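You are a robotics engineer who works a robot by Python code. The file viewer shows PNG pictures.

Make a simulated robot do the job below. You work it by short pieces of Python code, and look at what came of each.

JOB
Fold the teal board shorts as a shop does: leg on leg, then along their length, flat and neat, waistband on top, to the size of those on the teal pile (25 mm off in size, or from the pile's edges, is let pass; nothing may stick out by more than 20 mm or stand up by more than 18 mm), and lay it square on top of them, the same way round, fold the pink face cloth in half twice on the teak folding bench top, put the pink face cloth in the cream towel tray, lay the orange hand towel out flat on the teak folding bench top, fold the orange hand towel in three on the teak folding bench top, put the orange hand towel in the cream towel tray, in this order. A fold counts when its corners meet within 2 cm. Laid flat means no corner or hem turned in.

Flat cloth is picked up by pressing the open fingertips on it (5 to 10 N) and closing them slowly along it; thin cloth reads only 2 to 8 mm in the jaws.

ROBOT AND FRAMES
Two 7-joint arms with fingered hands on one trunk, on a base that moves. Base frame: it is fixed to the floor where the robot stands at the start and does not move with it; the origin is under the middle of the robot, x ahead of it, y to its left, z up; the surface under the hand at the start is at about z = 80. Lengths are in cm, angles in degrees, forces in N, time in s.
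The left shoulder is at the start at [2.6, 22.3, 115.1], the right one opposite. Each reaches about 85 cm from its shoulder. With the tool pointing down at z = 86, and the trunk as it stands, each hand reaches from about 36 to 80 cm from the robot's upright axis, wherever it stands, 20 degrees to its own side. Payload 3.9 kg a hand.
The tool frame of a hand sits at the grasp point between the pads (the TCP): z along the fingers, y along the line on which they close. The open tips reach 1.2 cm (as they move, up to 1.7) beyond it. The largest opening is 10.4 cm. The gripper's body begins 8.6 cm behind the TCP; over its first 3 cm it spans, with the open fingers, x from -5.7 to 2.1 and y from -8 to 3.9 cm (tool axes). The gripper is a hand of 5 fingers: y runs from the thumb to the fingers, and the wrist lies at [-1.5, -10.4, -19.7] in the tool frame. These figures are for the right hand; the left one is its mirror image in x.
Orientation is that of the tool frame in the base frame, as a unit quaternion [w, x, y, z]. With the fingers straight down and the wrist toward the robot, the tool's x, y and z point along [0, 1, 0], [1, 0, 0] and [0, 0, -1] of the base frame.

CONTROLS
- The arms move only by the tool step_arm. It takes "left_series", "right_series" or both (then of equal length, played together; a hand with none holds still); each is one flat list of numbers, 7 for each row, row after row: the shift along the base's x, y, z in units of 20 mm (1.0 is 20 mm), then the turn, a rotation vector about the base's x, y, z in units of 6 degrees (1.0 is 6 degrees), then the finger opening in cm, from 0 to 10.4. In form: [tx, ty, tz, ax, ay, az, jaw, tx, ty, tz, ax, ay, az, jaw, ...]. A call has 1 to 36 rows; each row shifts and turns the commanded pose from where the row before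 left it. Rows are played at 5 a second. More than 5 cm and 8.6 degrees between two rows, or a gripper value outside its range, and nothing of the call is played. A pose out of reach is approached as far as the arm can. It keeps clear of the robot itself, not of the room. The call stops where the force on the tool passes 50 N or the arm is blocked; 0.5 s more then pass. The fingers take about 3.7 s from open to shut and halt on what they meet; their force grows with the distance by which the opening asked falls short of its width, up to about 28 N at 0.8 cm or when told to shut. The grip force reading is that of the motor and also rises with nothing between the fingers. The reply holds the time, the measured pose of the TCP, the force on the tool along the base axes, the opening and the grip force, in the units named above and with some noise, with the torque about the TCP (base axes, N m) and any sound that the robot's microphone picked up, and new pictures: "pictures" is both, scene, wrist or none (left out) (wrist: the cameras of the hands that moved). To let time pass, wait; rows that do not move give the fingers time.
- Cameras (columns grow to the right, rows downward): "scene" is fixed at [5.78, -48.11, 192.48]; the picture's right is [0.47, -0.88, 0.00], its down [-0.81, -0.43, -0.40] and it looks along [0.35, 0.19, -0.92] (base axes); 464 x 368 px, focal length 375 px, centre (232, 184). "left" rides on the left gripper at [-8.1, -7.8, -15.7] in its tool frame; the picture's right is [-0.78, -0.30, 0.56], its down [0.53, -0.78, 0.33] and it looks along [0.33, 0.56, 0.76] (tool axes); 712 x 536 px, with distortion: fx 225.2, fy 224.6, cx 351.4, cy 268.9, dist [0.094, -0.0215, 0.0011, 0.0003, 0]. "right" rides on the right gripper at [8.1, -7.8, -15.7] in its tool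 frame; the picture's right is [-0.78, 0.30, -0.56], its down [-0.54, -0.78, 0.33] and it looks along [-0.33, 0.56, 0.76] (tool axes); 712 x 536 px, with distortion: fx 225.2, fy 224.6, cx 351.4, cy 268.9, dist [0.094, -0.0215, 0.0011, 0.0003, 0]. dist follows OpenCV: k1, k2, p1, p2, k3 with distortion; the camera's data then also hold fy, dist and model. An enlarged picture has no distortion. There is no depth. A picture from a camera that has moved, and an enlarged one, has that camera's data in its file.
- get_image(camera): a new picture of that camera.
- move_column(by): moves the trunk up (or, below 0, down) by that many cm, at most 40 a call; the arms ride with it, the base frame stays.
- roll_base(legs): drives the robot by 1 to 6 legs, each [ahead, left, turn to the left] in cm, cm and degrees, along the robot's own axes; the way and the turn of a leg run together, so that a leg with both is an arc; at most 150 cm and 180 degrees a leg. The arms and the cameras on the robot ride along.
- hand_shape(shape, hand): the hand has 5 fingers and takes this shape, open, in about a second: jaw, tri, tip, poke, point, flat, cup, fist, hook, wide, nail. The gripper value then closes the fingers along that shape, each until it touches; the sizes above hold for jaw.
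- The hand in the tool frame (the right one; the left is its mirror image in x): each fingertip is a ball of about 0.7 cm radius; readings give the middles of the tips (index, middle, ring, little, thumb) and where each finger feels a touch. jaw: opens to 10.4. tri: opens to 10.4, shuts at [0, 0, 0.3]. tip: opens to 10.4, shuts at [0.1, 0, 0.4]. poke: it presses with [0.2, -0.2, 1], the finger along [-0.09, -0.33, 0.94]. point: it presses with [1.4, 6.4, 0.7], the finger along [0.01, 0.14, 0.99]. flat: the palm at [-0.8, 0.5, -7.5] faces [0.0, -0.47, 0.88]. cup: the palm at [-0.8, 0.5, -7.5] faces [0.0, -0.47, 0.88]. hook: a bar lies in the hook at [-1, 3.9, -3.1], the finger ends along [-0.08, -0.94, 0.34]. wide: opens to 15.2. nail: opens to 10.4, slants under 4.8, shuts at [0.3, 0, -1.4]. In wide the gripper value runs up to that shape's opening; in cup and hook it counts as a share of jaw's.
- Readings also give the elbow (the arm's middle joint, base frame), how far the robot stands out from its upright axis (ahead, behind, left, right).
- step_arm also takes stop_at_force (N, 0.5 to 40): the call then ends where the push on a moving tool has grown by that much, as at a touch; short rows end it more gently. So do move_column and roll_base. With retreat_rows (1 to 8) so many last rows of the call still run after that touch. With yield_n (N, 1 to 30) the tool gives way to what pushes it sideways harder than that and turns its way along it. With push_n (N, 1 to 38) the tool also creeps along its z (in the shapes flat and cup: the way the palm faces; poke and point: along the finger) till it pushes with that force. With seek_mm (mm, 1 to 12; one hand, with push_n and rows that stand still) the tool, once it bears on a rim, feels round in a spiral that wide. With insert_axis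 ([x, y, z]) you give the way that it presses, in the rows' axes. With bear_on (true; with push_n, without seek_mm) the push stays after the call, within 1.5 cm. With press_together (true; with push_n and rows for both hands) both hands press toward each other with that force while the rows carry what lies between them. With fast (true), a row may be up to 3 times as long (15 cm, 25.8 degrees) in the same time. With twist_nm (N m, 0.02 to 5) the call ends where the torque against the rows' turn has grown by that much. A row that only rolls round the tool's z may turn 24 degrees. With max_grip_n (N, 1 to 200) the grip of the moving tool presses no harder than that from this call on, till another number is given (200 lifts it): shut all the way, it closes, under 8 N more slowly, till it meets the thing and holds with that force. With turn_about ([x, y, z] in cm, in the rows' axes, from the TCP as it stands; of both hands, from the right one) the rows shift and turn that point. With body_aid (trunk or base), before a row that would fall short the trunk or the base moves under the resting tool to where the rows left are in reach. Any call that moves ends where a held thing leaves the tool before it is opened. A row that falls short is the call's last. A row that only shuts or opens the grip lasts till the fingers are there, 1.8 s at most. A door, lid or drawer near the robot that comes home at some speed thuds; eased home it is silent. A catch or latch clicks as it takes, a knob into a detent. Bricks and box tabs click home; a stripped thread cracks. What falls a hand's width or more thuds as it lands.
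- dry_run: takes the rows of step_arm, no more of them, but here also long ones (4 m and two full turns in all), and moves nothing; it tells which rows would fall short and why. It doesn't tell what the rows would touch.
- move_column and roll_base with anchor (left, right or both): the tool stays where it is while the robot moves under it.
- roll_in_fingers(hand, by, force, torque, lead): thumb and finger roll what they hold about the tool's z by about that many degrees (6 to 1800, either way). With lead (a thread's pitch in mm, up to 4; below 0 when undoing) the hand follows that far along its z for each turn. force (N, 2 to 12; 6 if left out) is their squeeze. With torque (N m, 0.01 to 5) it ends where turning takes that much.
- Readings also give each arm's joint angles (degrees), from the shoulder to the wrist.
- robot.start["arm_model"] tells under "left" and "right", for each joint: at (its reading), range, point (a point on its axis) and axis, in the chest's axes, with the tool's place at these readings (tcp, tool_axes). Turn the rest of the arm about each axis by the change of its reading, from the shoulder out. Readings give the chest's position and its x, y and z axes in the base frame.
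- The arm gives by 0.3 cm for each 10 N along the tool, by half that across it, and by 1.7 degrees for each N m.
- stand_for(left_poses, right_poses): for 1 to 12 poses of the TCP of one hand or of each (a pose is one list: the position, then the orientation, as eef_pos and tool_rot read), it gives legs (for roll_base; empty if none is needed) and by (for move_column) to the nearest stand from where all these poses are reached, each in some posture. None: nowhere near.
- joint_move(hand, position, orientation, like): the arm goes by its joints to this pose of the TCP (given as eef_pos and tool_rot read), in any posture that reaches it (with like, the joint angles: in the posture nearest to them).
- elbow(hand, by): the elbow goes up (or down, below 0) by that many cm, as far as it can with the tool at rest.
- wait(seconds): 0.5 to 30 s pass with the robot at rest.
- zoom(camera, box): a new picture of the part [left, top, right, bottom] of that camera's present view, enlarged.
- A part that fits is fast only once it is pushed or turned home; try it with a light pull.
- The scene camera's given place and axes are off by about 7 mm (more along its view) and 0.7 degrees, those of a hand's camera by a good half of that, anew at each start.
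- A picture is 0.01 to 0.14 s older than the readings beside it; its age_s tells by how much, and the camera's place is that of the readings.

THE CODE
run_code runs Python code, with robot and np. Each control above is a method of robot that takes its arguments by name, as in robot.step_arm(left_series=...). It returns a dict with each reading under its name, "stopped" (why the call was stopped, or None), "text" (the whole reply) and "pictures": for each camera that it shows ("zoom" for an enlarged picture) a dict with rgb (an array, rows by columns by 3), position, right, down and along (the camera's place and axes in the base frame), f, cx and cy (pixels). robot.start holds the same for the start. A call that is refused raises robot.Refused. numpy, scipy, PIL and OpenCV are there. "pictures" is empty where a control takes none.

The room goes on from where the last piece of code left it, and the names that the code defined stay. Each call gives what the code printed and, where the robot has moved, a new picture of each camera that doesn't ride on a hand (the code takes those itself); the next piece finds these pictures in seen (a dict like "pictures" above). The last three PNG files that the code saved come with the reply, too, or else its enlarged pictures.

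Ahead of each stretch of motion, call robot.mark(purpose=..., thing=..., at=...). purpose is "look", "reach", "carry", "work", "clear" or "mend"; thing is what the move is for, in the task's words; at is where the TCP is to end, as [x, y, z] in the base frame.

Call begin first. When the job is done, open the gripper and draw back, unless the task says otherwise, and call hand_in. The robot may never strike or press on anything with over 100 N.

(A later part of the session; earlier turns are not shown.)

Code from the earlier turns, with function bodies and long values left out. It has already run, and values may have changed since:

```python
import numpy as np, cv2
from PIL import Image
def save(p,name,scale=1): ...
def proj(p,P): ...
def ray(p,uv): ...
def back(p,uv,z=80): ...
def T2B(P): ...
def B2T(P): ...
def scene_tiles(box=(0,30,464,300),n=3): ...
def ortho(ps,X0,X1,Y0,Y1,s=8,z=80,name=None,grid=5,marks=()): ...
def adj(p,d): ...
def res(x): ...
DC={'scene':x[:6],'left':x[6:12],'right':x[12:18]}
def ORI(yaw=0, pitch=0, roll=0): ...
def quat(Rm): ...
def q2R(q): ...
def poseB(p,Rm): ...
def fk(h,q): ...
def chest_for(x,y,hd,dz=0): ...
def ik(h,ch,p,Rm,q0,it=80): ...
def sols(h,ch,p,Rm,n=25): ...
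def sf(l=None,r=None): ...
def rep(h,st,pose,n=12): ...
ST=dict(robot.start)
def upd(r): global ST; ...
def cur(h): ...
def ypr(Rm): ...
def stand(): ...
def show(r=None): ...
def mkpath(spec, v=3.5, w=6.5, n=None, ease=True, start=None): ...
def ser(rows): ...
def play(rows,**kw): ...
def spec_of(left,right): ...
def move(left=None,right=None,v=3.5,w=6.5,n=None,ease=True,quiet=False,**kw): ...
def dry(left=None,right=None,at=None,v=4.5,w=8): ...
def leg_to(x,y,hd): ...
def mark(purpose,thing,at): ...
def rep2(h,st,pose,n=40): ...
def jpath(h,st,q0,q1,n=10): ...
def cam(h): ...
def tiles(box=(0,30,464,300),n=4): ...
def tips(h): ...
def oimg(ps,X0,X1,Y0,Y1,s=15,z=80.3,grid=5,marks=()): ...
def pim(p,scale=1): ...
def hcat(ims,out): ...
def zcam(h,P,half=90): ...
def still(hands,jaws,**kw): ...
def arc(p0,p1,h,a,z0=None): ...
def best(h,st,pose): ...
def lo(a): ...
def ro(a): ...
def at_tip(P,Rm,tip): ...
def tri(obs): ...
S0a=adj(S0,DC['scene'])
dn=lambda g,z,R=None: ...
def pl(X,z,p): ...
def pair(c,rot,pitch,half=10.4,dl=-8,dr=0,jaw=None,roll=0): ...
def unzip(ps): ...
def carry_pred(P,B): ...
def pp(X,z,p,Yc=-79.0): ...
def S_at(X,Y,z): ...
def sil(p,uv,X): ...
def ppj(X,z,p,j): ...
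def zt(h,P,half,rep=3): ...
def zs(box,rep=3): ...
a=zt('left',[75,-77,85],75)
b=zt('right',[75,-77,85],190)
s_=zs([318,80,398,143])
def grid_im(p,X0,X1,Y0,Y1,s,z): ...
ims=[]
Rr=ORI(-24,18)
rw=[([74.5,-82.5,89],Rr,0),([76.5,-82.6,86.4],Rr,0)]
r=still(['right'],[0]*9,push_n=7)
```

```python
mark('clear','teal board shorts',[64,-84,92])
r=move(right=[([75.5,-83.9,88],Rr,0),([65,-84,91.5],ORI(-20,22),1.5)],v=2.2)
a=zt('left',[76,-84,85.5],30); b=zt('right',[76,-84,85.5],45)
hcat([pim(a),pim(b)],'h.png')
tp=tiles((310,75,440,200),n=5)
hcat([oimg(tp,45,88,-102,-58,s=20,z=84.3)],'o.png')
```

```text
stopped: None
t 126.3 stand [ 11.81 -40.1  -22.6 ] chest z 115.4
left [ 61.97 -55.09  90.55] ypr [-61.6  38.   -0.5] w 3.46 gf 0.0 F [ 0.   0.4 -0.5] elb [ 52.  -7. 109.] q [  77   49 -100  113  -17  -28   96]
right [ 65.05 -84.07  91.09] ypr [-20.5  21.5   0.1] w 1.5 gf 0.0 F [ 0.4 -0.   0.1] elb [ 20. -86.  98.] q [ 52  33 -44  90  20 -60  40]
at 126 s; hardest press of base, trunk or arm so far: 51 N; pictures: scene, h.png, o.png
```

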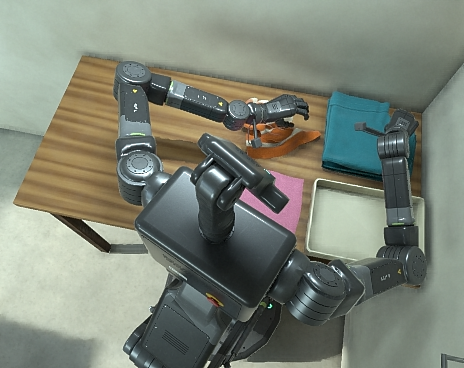

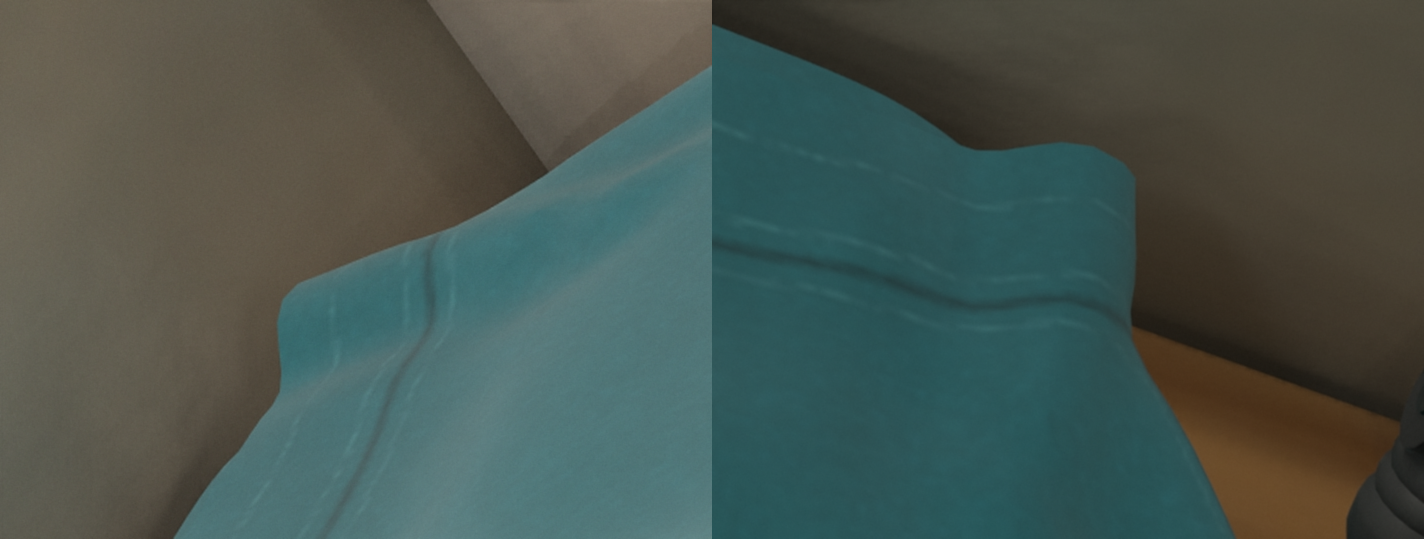

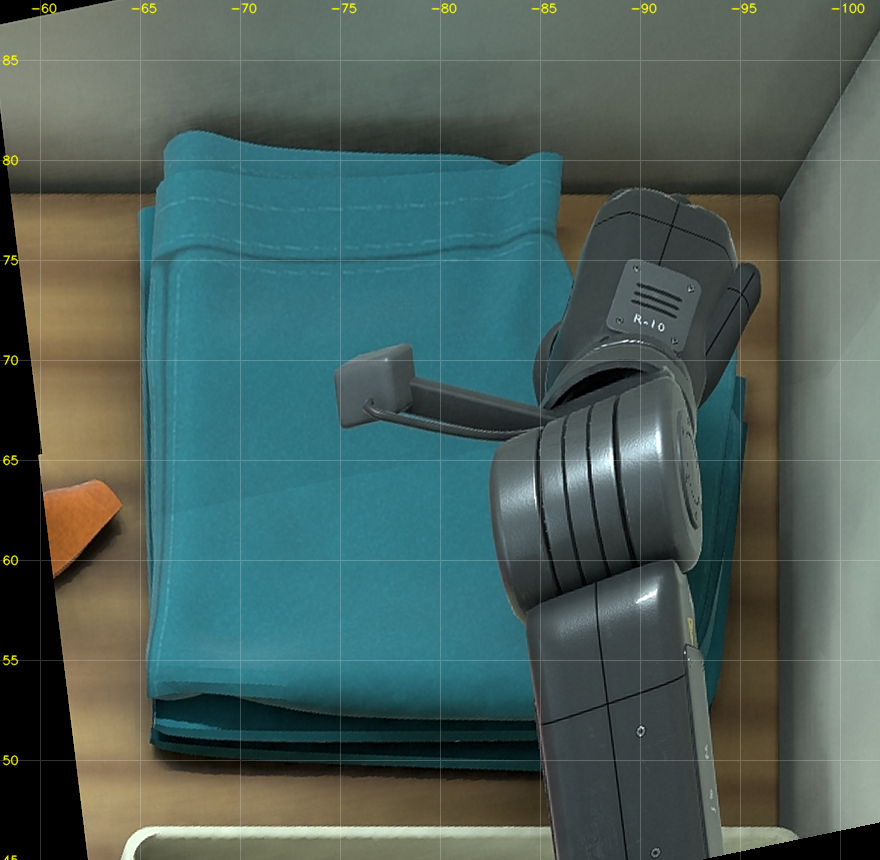

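```python
aL=zt('left',[63,-90,85],60); bR=zt('right',[62,-91,84],170); L7=cam('left'); R7=cam('right')
hcat([pim(aL),pim(bR)],'h.png')
hcat([pim(L7),pim(R7)],'h2.png')
print('pleat',tri([(a,(295,285)),(b,(370,143))]), tri([(a,(435,235)),(b,(355,298))]))
```

```text
pleat (array([ 78.05, -84.08,  86.14]), [18.3, 20.4]) (array([ 74.62, -83.7 ,  85.86]), [16.8, 18.9])
at 126 s; hardest press of base, trunk or arm so far: 51 N; pictures: h.png, h2.png
```

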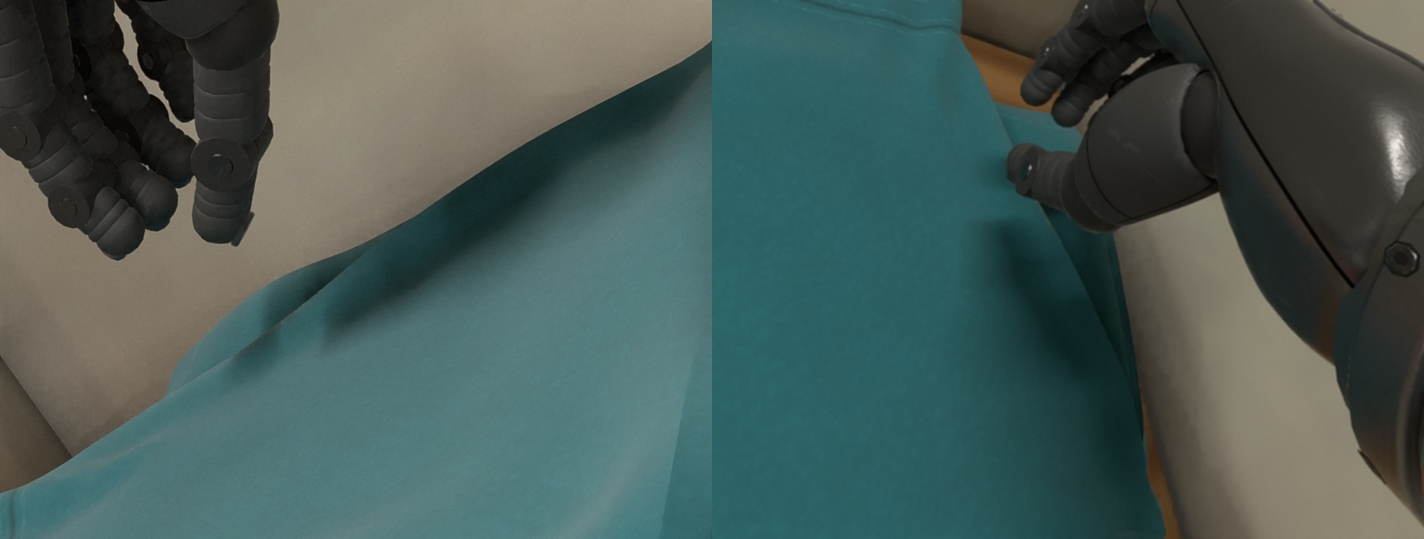

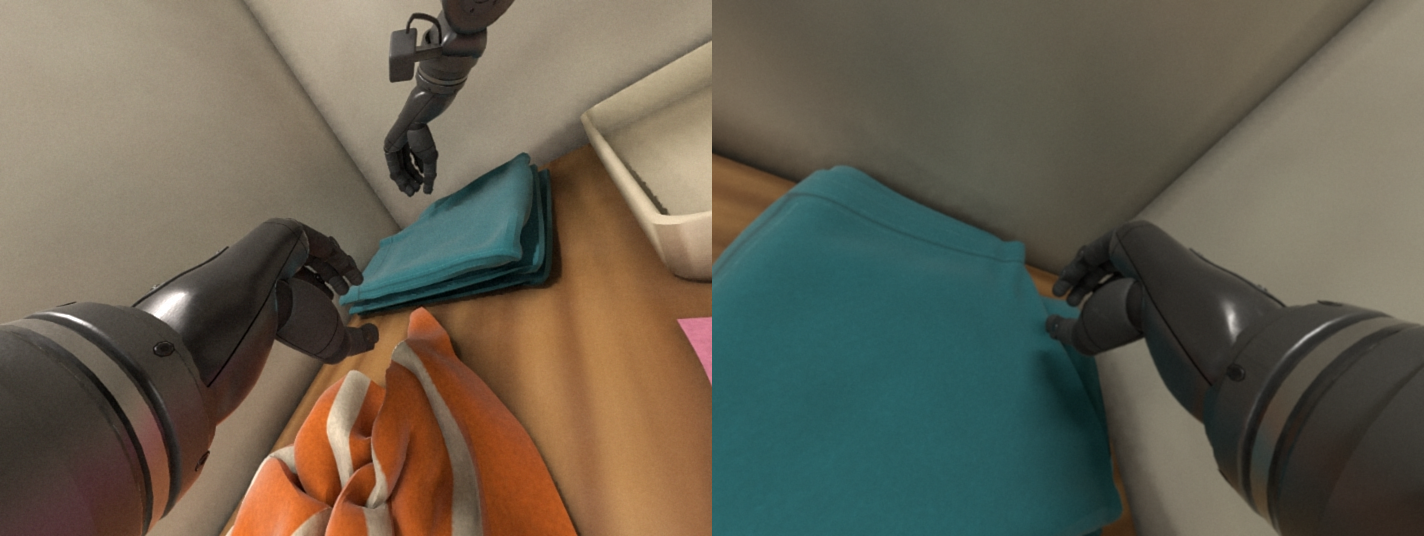

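```python
def silY(p,uv,Y):
    d=B2T(ray(p,uv)[0]);o=B2T(p['position']); return o+d*(Y-o[1])/d[1]
print('cam',B2T(aL['position']))
for uv,Y in [((170,385),-92),((200,335),-93),((280,277),-93),((360,245),-93),((100,435),-86),((250,345),-88),((420,212),-90),((540,135),-90.5),((640,80),-91),((711,42),-91)]:
    print(uv,silY(aL,uv,Y))
print(silY(L7,(526,153),-91), tri([(L7,(527,154)),(R7,(407,512))]))
print('near left', tri([(L7,(520,250)),S_at(53.3,-65.5,84.3)]))
ims=[]
a=zt('left',[62,-78,85],130); b=R7; s_=zs([315,100,425,187])
for z in(84,84.6,85.2):
    row=[grid_im(p,49,76,-97,-63,13,z)[...,1] for p in(s_,a,b)]
    row=[np.clip(128+9*(cv2.GaussianBlur(g,(0,0),1)-cv2.GaussianBlur(g,(0,0),7)),0,255) for g in row]
    ims.append(np.hstack([np.stack([row[0],row[1],row[1]],-1),np.stack([row[0],row[2],row[2]],-1),np.stack([row[1],row[2],row[2]],-1)]))
Image.fromarray(np.vstack(ims).astype(np.uint8)).save('m.png')
```

```text
cam [ 47.5  -44.93  98.22]
(170, 385) [ 71.8  -92.    83.98]
(200, 335) [ 70.25 -93.    84.86]
(280, 277) [ 66.71 -93.    85.34]
(360, 245) [ 63.94 -93.    84.99]
(100, 435) [ 71.83 -86.    85.35]
(250, 345) [ 66.67 -88.    85.15]
(420, 212) [ 60.97 -90.    85.83]
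(540, 135) [ 57.42 -90.5   86.02]
(640, 80) [ 54.86 -91.    85.89]
(711, 42) [ 53.13 -91.    85.87]
[ 51.89 -91.    85.59] (array([ 52.21, -91.92,  85.  ]), [2.7, 5.8])
near left (array([ 52.45, -65.27,  85.52]), [2.2, 0.5])
at 126 s; hardest press of base, trunk or arm so far: 51 N; pictures: m.png
```

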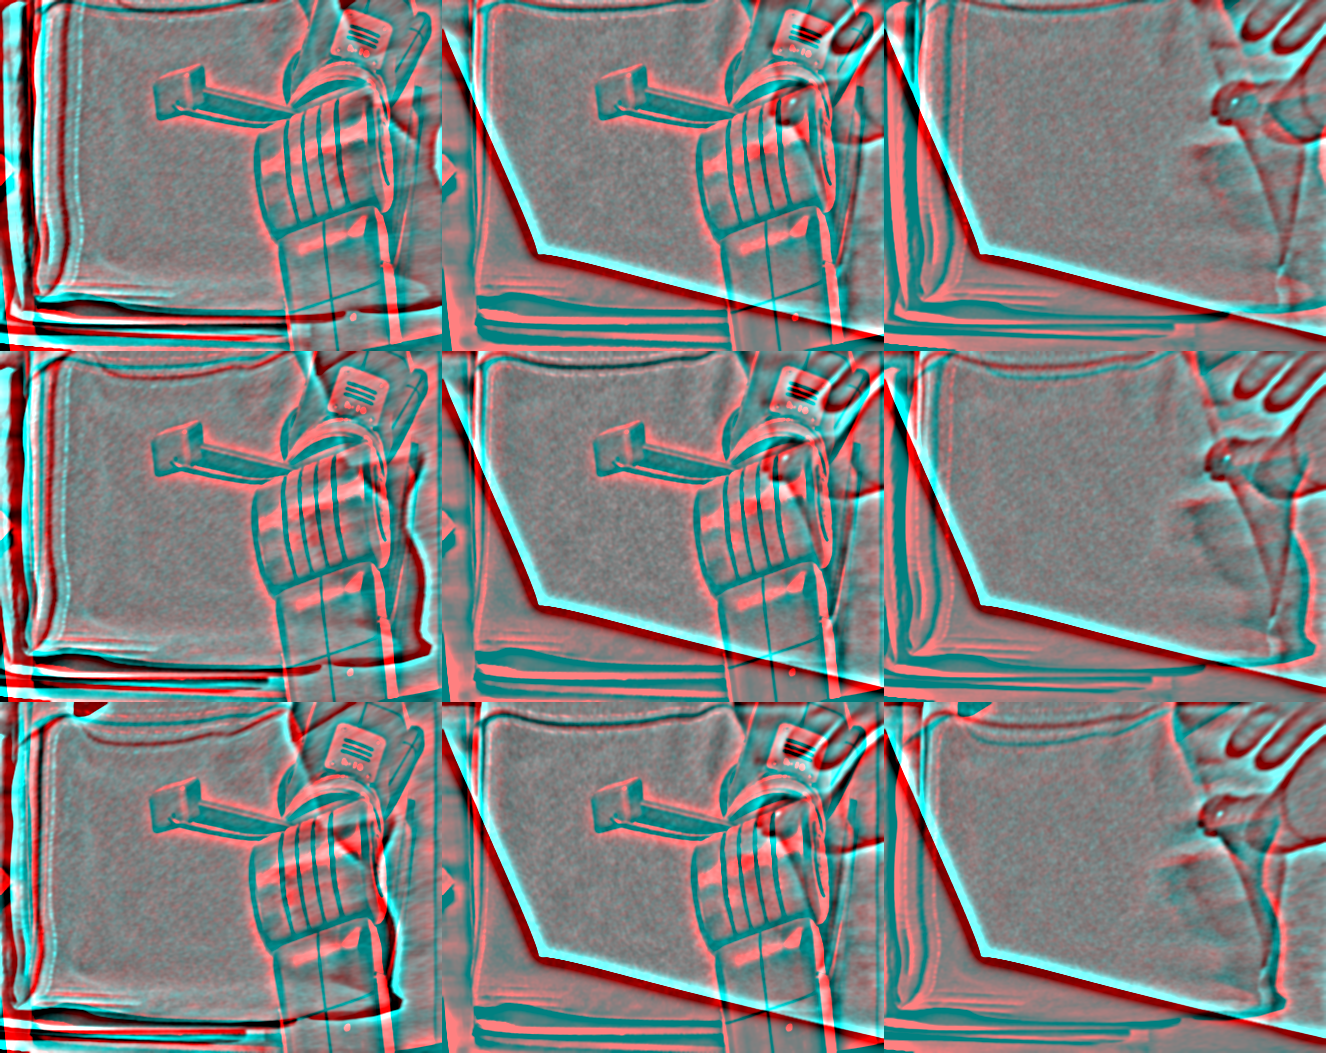

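```python
lw=[([68,-45,94],ORI(-28,12),4.5)]; rw=[([66,-68,94],ORI(0,12),4.5)]
dry(left=lw,right=rw)
mark('reach','pink face cloth',[45,-48,82])
r=move(left=lw,right=rw,v=3)
tp=tiles((310,75,440,200),n=6)
hcat([oimg(tp,45,88,-102,-58,s=20,z=84.3),pim(zs([388,118,422,145]),1.3)],'o.png')
hcat([pim(zt('right',[66,-92,84],70)),pim(zt('left',[66,-92,84],70))],'h.png')
```

```text
rows 6 every row is in reach
stopped: None
t 128.6 stand [ 11.81 -40.1  -22.6 ] chest z 115.37
left [ 67.97 -44.99  94.  ] ypr [-28.2  12.1  -0.1] w 4.35 gf 0.1 F [-0.   0.2 -0.4] elb [ 53.  -8. 120.] q [ 106   48 -114  115   41  -56   83]
right [ 66.05 -67.89  93.93] ypr [ 0.3 11.9 -0.2] w 4.29 gf 0.3 F [ 0.2 -0.1  0. ] elb [ 26. -82. 100.] q [ 61  22 -50  92  35 -71  29]
at 129 s; hardest press of base, trunk or arm so far: 51 N; pictures: scene, o.png, h.png
```

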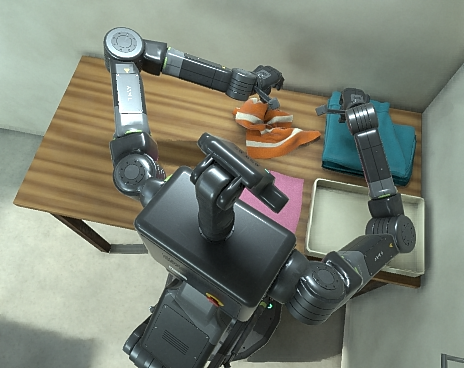

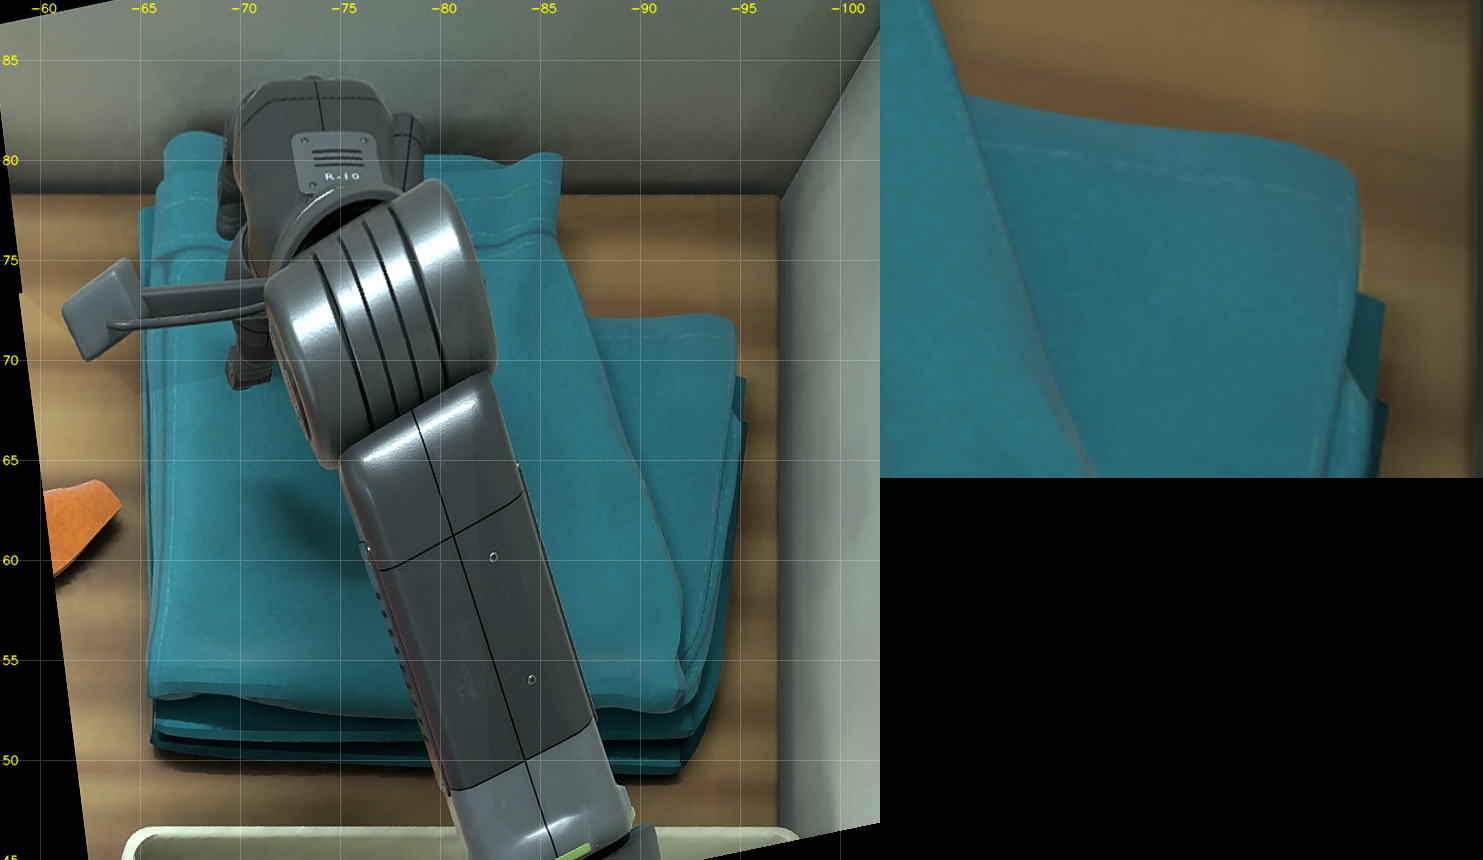

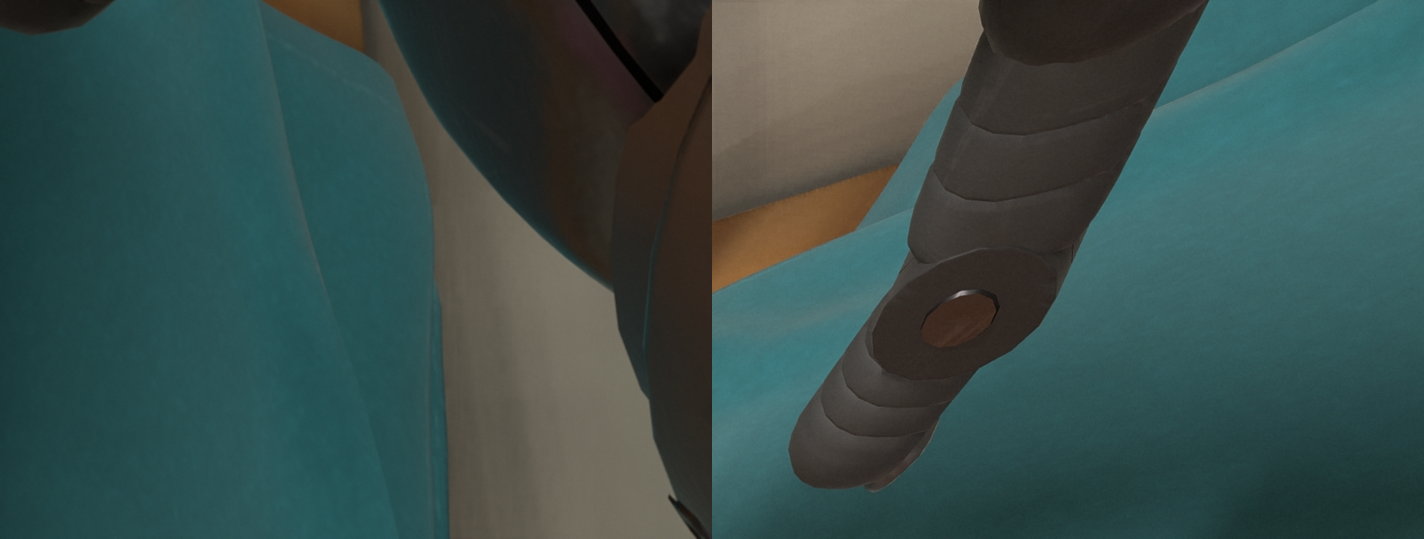

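```python
Rm=ORI(-20.5,21.5,0.1);p=np.array([65.05,-84.07,91.09])
im=np.asarray(aL['rgb']).astype(np.uint8).copy()
for t in ([0,-1.5,0.3],[0.6,1.45,0.4],[-1.1,1.45,0.42]):
    P=T2B(p+Rm@np.array(t)); u=proj(aL,P); rr=0.7*aL['f']/((P-aL['position'])@aL['along'])
    cv2.circle(im,(int(u[0]),int(u[1])),int(rr),(255,0,0),1); print(u,rr)
for z in(84,85,86,87):
    E=np.array([[70,-87.2,84.3],[65,-89.5,84.3],[60,-91.7,84.3],[57,-92,84.3],[53,-91.8,84.3]]); o=B2T(S0a['position'])
    E=o+(E-o)*(z-o[2])/(84.3-o[2])+[0,0.6,0]
    cv2.polylines(im,[proj(aL,T2B(E)).astype(np.int32)],False,(255,255,0),1)
Image.fromarray(im).resize((1424,1078)).save('m.png')
```

```text
[206.94 222.6 ] 24.812048758105043
[110.5  239.06] 23.570606729287867
[142.77 208.48] 23.225328468128488
at 129 s; hardest press of base, trunk or arm so far: 51 N; pictures: m.png
```

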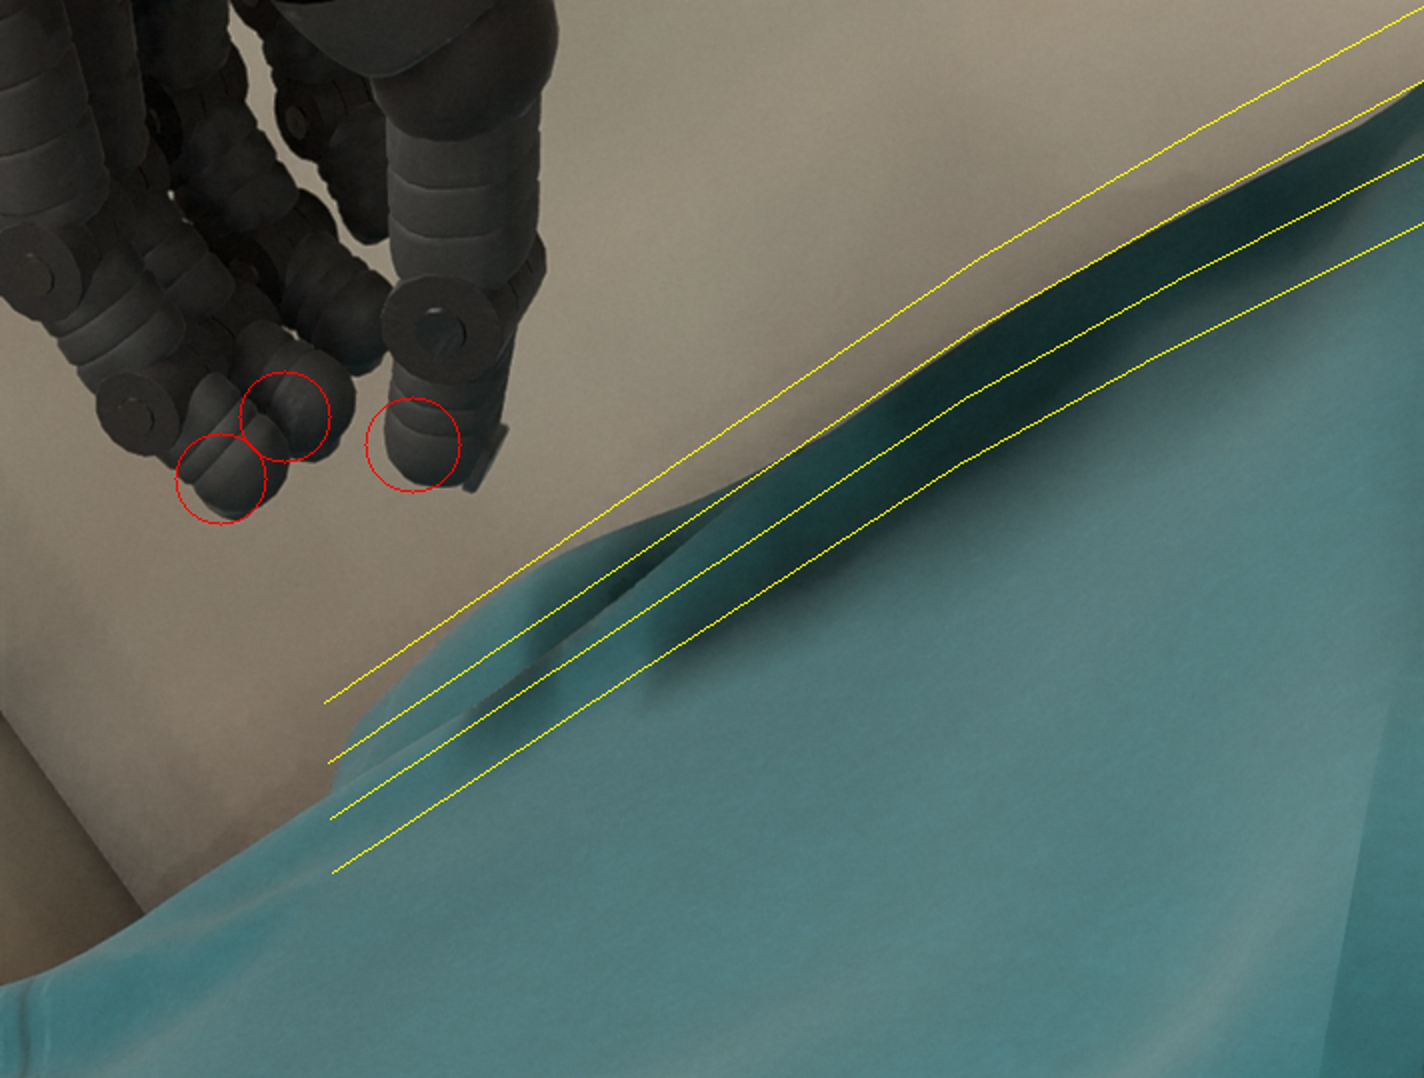

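```python
B=(-13,-36,-10)
for h in('left','right'): print(h,carry_pred(cur(h)[0],B),carry_pred(B2T(ST[h+'_elbow']),B))
gl=([44.5,-38.5,81.3],ORI(-14)); gr=([44,-57,81.3],ORI(12))
el=([25.5,-38,83],ORI(-14,45)); er=([25,-56.5,83],ORI(12,45))
for st in [(-13,-36,-10,0),(-17,-38,-8,0),(-20,-38,-8,0)]:
    print(st,[(round(b[0]),None if b[2] is None else b[2].round().tolist()) for b in(best('left',st,gl),best('right',st,gr),best('left',st,el),best('right',st,er))])
```

```text
left [ 42.87 -28.53  94.  ] [ 19.88   4.37 119.6 ]
right [ 45.99 -51.29  93.93] [ 10.33 -73.65  99.9 ]
(-13, -36, -10, 0) [(44, [25.0, -7.0, 110.0]), (53, [9.0, -78.0, 101.0]), (19, [-20.0, -15.0, 85.0]), (17, [-25.0, -70.0, 86.0])]
(-17, -38, -8, 0) [(45, [18.0, -10.0, 100.0]), (48, [8.0, -76.0, 102.0]), (21, [-20.0, -16.0, 84.0]), (21, [-24.0, -70.0, 85.0])]
(-20, -38, -8, 0) [(42, [15.0, -11.0, 101.0]), (44, [7.0, -74.0, 103.0]), (24, [3.0, -1.0, 91.0]), (25, [-24.0, -70.0, 84.0])]
at 129 s; hardest press of base, trunk or arm so far: 51 N; pictures: none, as the robot has not moved
```

```python
B=(-18,-36,-10)
r=upd(robot.roll_base(legs=[leg_to(*B)])); show(r)
r=move(left=[([44.6,-38.6,84],ORI(-14),4.0)],right=[([44.2,-57,84],ORI(12),4.0)],v=3)
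L8=cam('left');R8=cam('right');tl=tiles((190,120,340,280),n=5)
hcat([oimg(tl,16,56,-70,-30,s=12,z=80.3),oimg(L8,16,56,-70,-30,s=12,z=80.3,marks=tips('left')),oimg(R8,16,56,-70,-30,s=12,z=80.3,marks=tips('right'))],'o.png')
hcat([pim(L8),pim(R8)],'h.png')
```

```text
stopped: None
t 131.4 stand [-18.44 -35.69 -10.  ] chest z 115.37
left [ 37.63 -28.57  93.98] ypr [-15.8  12.2  -0.1] w 4.35 gf 0.1 F [ 0.2  0.1 -0.1] elb [ 15.   4. 120.] q [ 106   48 -114  115   40  -56   83]
right [ 40.67 -51.43  93.92] ypr [12.7 12.  -0.1] w 4.32 gf 0.2 F [ 0.7 -0.2  0.2] elb [  5. -74. 100.] q [ 61  22 -50  92  35 -71  28]
stopped: None
t 134.0 stand [-18.44 -35.69 -10.  ] chest z 115.37
left [ 44.58 -38.59  83.99] ypr [-14.    0.1   0.1] w 4.03 gf 0.0 F [-0.1 -0.2 -0.2] elb [ 21. -10. 115.] q [  94   21 -113   77   58  -49   71]
right [ 44.16 -57.06  84.04] ypr [12.2  0.3  0. ] w 3.97 gf 0.2 F [ 0.1  0.2 -0.1] elb [  6. -72. 100.] q [ 62  18 -52  67  43 -64  14]
at 134 s; hardest press of base, trunk or arm so far: 51 N; pictures: scene, o.png, h.png
```

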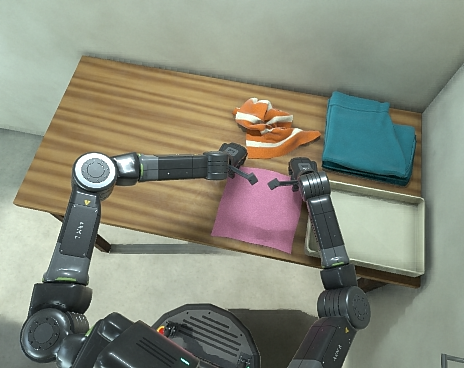

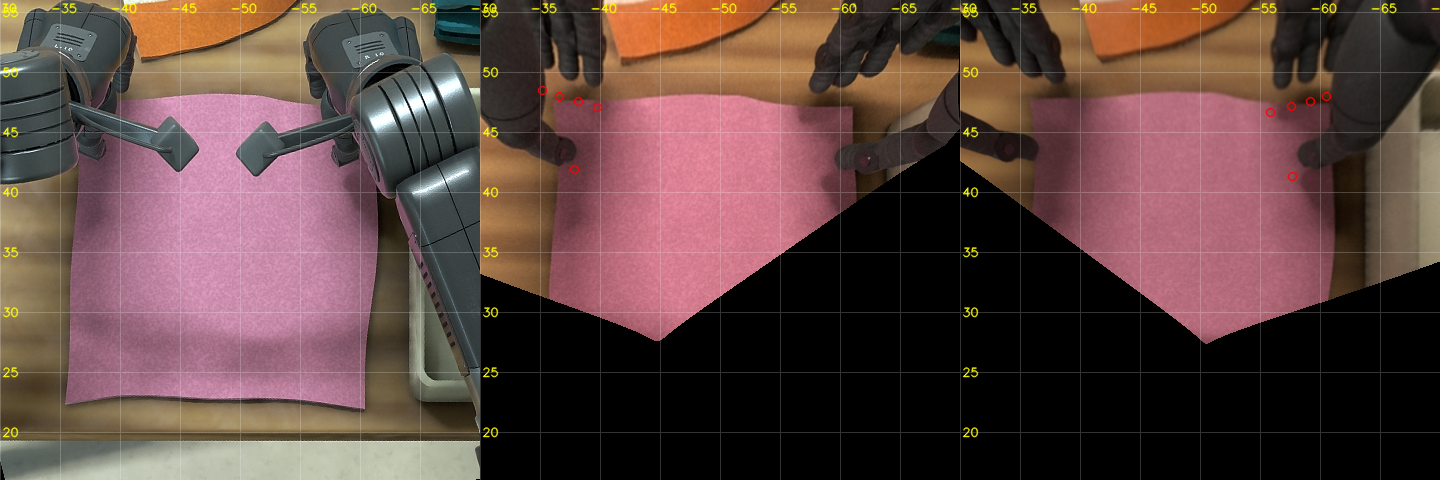

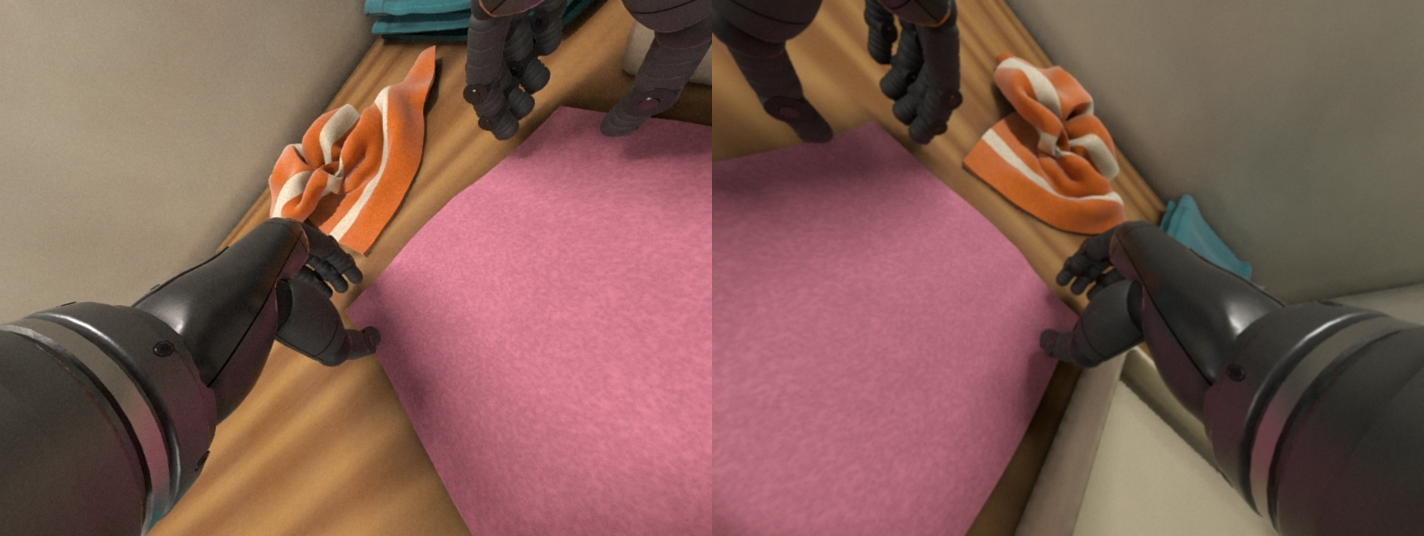

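```python
r=move(left=[([44.8,-38.9,82.0],ORI(-14))],right=[([44.4,-57.3,82.0],ORI(12))],n=3,quiet=True)
r=still(['left','right'],[4.0]*4,push_n=6); show(r)
r=still(['left','right'],list(np.linspace(3.6,0,9))+[0],push_n=6,max_grip_n=14); show(r)
hcat([pim(zcam('left',cur('left')[0],100)),pim(zcam('right',cur('right')[0],100))],'h.png')
tl=tiles((190,120,340,280),n=5)
hcat([oimg(tl,16,56,-70,-30,s=16,z=80.3),oimg(cam('left'),16,56,-70,-30,s=16,z=80.3,marks=tips('left'))],'o.png')
```

```text
stopped: None
t 136.5 stand [-18.44 -35.69 -10.  ] chest z 115.38
left [ 44.83 -38.92  81.36] ypr [-14.    0.2  -0. ] w 4.03 gf 0.1 F [-0.3  0.1  5.7] elb [ 21. -11. 113.] q [  91   19 -113   73   56  -47   71]
right [ 44.4  -57.32  81.48] ypr [11.7 -0.1  0.1] w 3.97 gf 0.1 F [-0.3 -0.   4.9] elb [  6. -71.  99.] q [ 60  17 -52  63  42 -60  12]
stopped: None
t 141.1 stand [-18.44 -35.69 -10.  ] chest z 115.38
left [ 44.89 -39.    81.18] ypr [-14.2   0.6  -0.1] w 0.96 gf 13.8 F [-0.1 -0.9  6.8] elb [ 21. -11. 113.] q [  90   19 -113   73   56  -47   72]
right [ 44.46 -57.2   81.27] ypr [11.8  0.1  0.2] w 1.28 gf 14.4 F [1.5 1.3 6.1] elb [  6. -71.  99.] q [ 60  17 -52  62  42 -60  12]
at 141 s; hardest press of base, trunk or arm so far: 51 N; pictures: scene, h.png, o.png
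```

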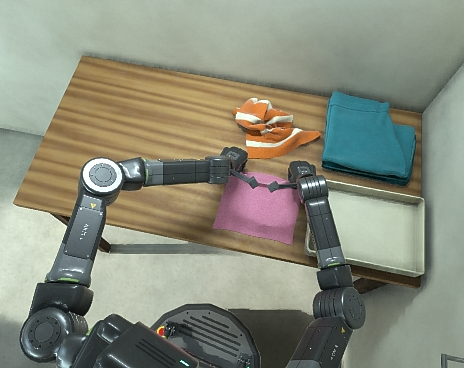

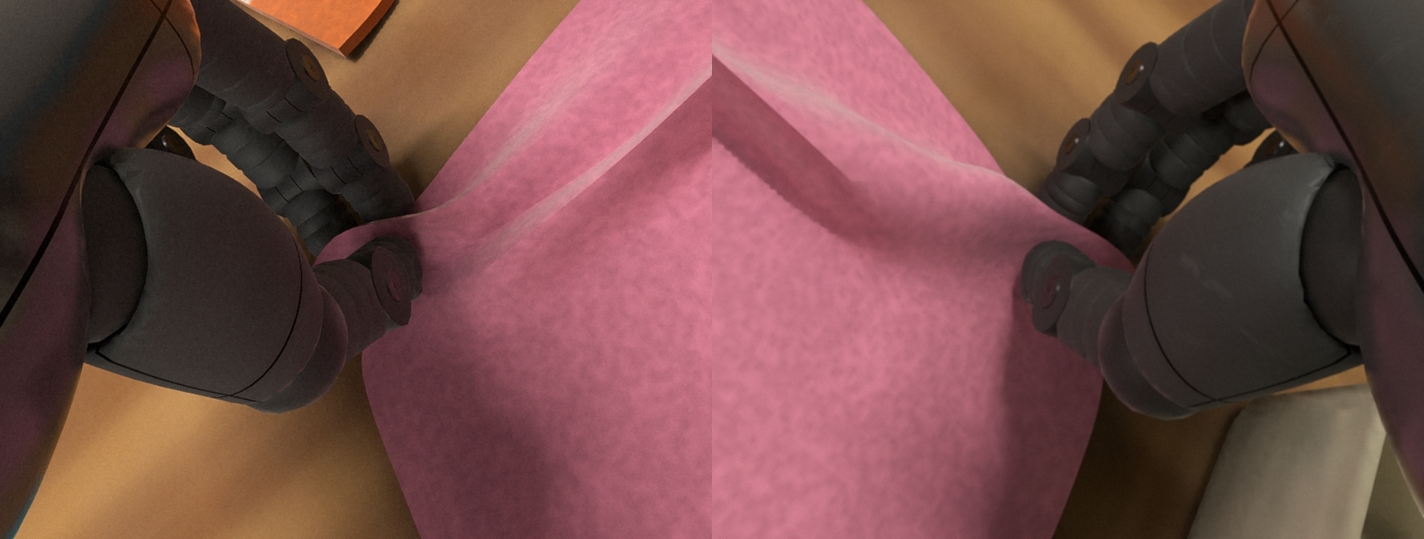

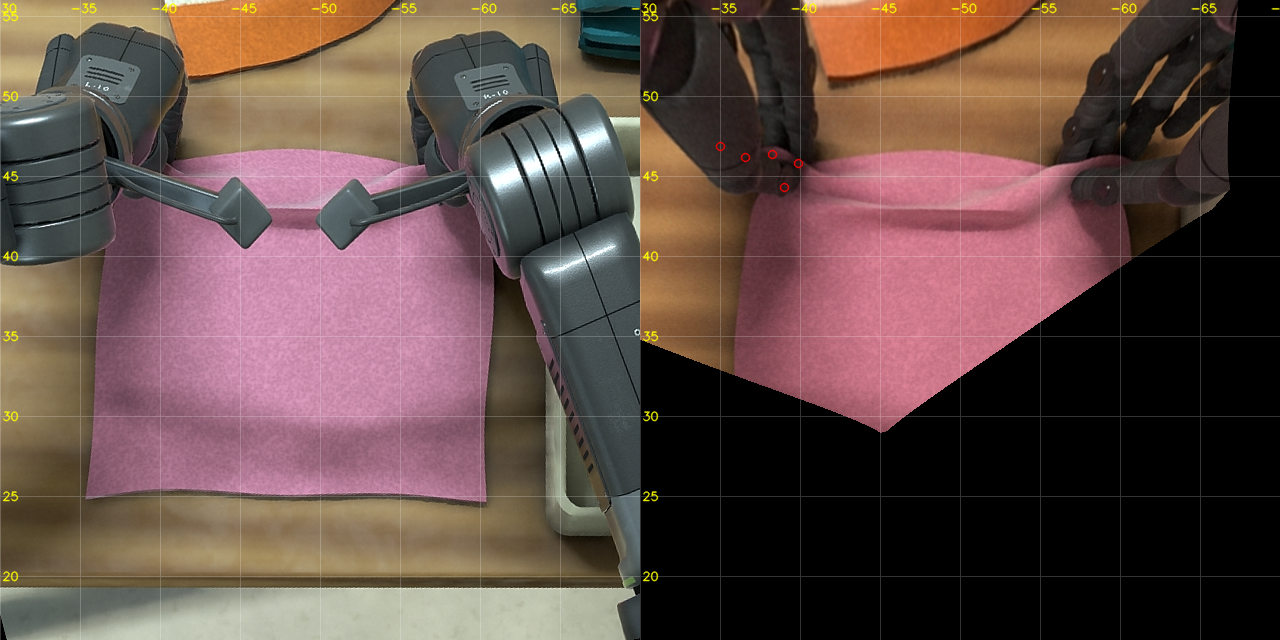

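```python
def pk(X,z,p,dy,yr,j=None): return ([X,-39+dy,z],ORI(-14,p),j),([X-0.35,-57.2+dy,z],ORI(yr,p),j)
ps=[pk(42.3,85,8,0.15,11),pk(37.8,87.6,20,0.4,8),pk(33.3,85.3,33,0.65,4),pk(30.8,83.0,40,0.8,2)]
dry(**unzip(ps))
mark('work','pink face cloth',[30.8,-47,83])
r=move(**unzip(ps),v=2,w=4.5)
hcat([pim(zcam('left',cur('left')[0],200)),pim(zcam('right',cur('right')[0],200))],'h.png')
tl=tiles((190,120,340,280),n=5)
hcat([oimg(tl,16,56,-70,-30,s=16,z=80.5),oimg(cam('left'),16,56,-70,-30,s=16,z=80.3,marks=tips('left'))],'o.png')
```

```text
rows 6 every row is in reach
stopped: None
t 144.8 stand [-18.44 -35.69 -10.  ] chest z 115.31
left [ 30.67 -38.1   82.69] ypr [-14.   39.2   0.2] w 0.58 gf 14.3 F [ 0.2  0.3 -0.3] elb [ 19.  -6. 106.] q [  78   27 -122  115  -17  -89  117]
right [ 30.44 -56.41  82.61] ypr [ 2.1 39.6 -0. ] w 0.7 gf 13.9 F [ 0.3 -0.2  0.3] elb [-16. -75.  87.] q [ 14  30 -38 113 -22 -40  54]
at 145 s; hardest press of base, trunk or arm so far: 51 N; pictures: scene, h.png, o.png
```

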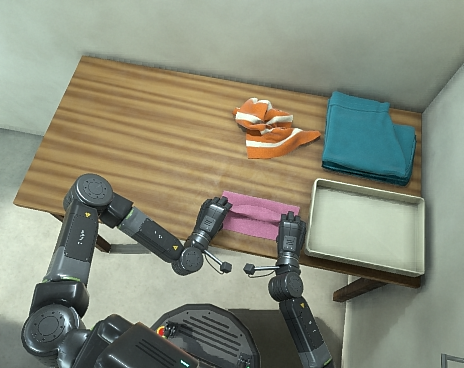

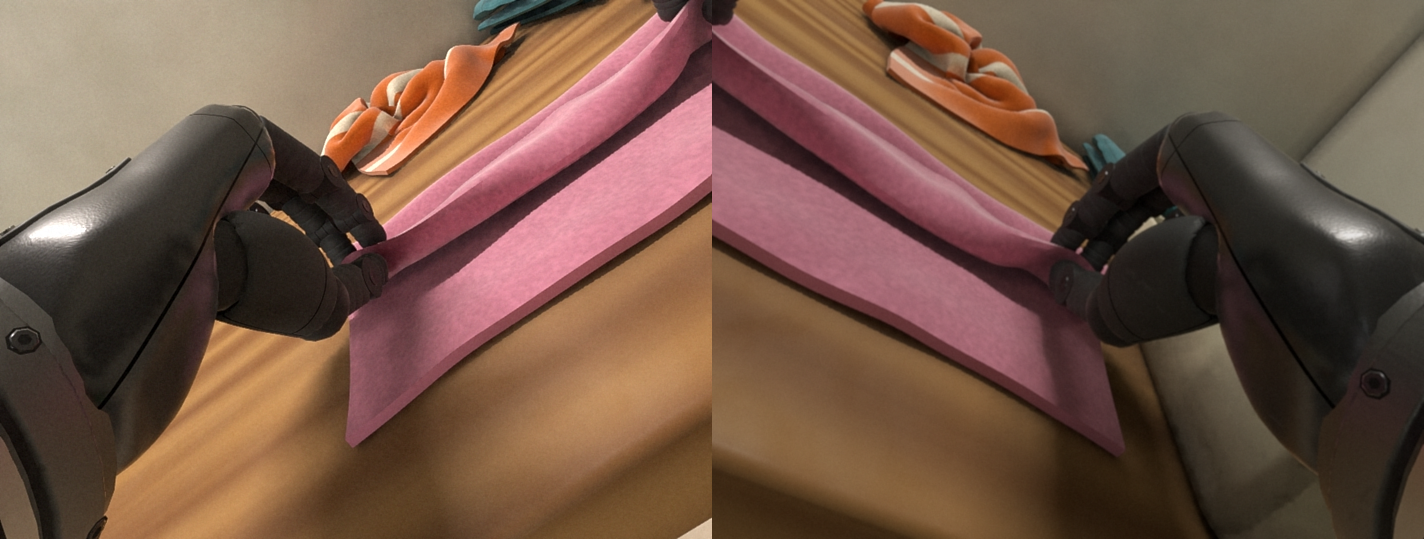

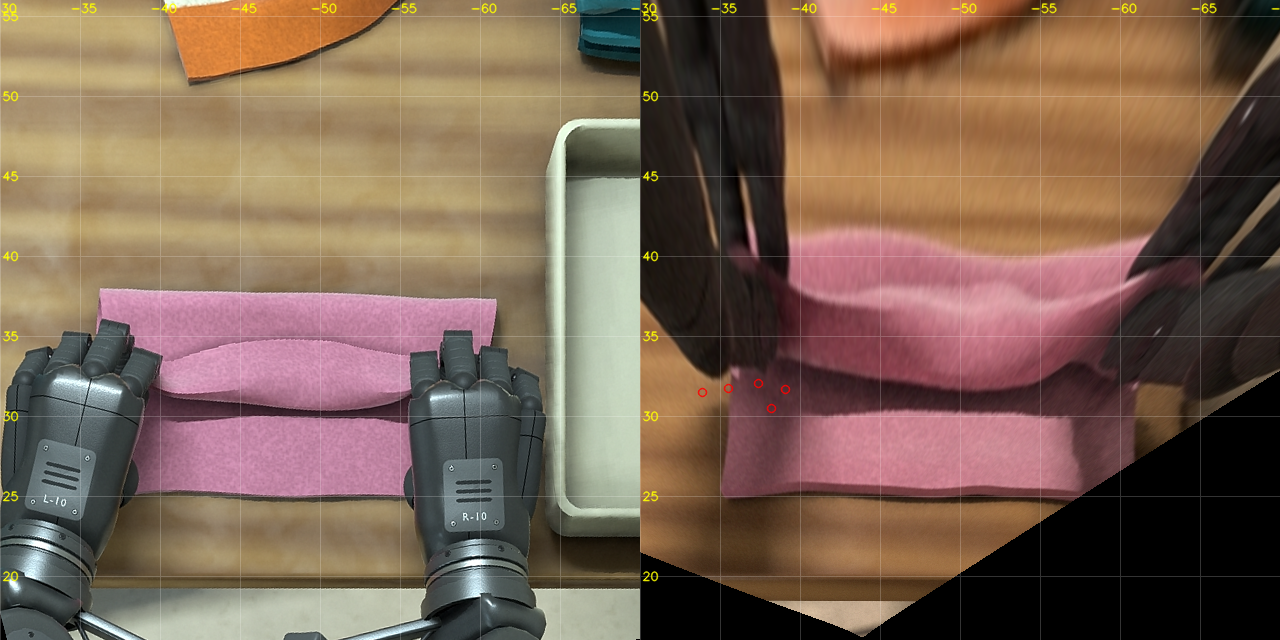

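```python
r=move(**unzip([pk(29.4,82.5,40,0.8,2)]),n=3,quiet=True)
mark('clear','pink face cloth',[22,-47,86])
r=move(**unzip([pk(29.2,82.8,38,0.8,2,2.2)]),n=3)
hcat([pim(zcam('left',cur('left')[0],200)),pim(zcam('right',cur('right')[0],200))],'h.png')
tl=tiles((190,150,340,280),n=5)
hcat([oimg(tl,16,46,-70,-30,s=20,z=80.5)],'o.png')
```

```text
stopped: None
t 147.0 stand [-18.44 -35.69 -10.  ] chest z 115.34
left [ 29.23 -38.24  82.75] ypr [-13.9  38.4   0. ] w 2.21 gf 0.0 F [ 0.3  0.7 -0.3] elb [ 18.  -6. 106.] q [  77   27 -121  117  -17  -91  116]
right [ 28.78 -56.35  82.83] ypr [ 1.8 38.   0.3] w 2.02 gf 0.0 F [ 0.7 -0.5 -0.1] elb [-16. -76.  88.] q [ 13  33 -39 117 -21 -44  55]
at 147 s; hardest press of base, trunk or arm so far: 51 N; pictures: scene, h.png, o.png
```

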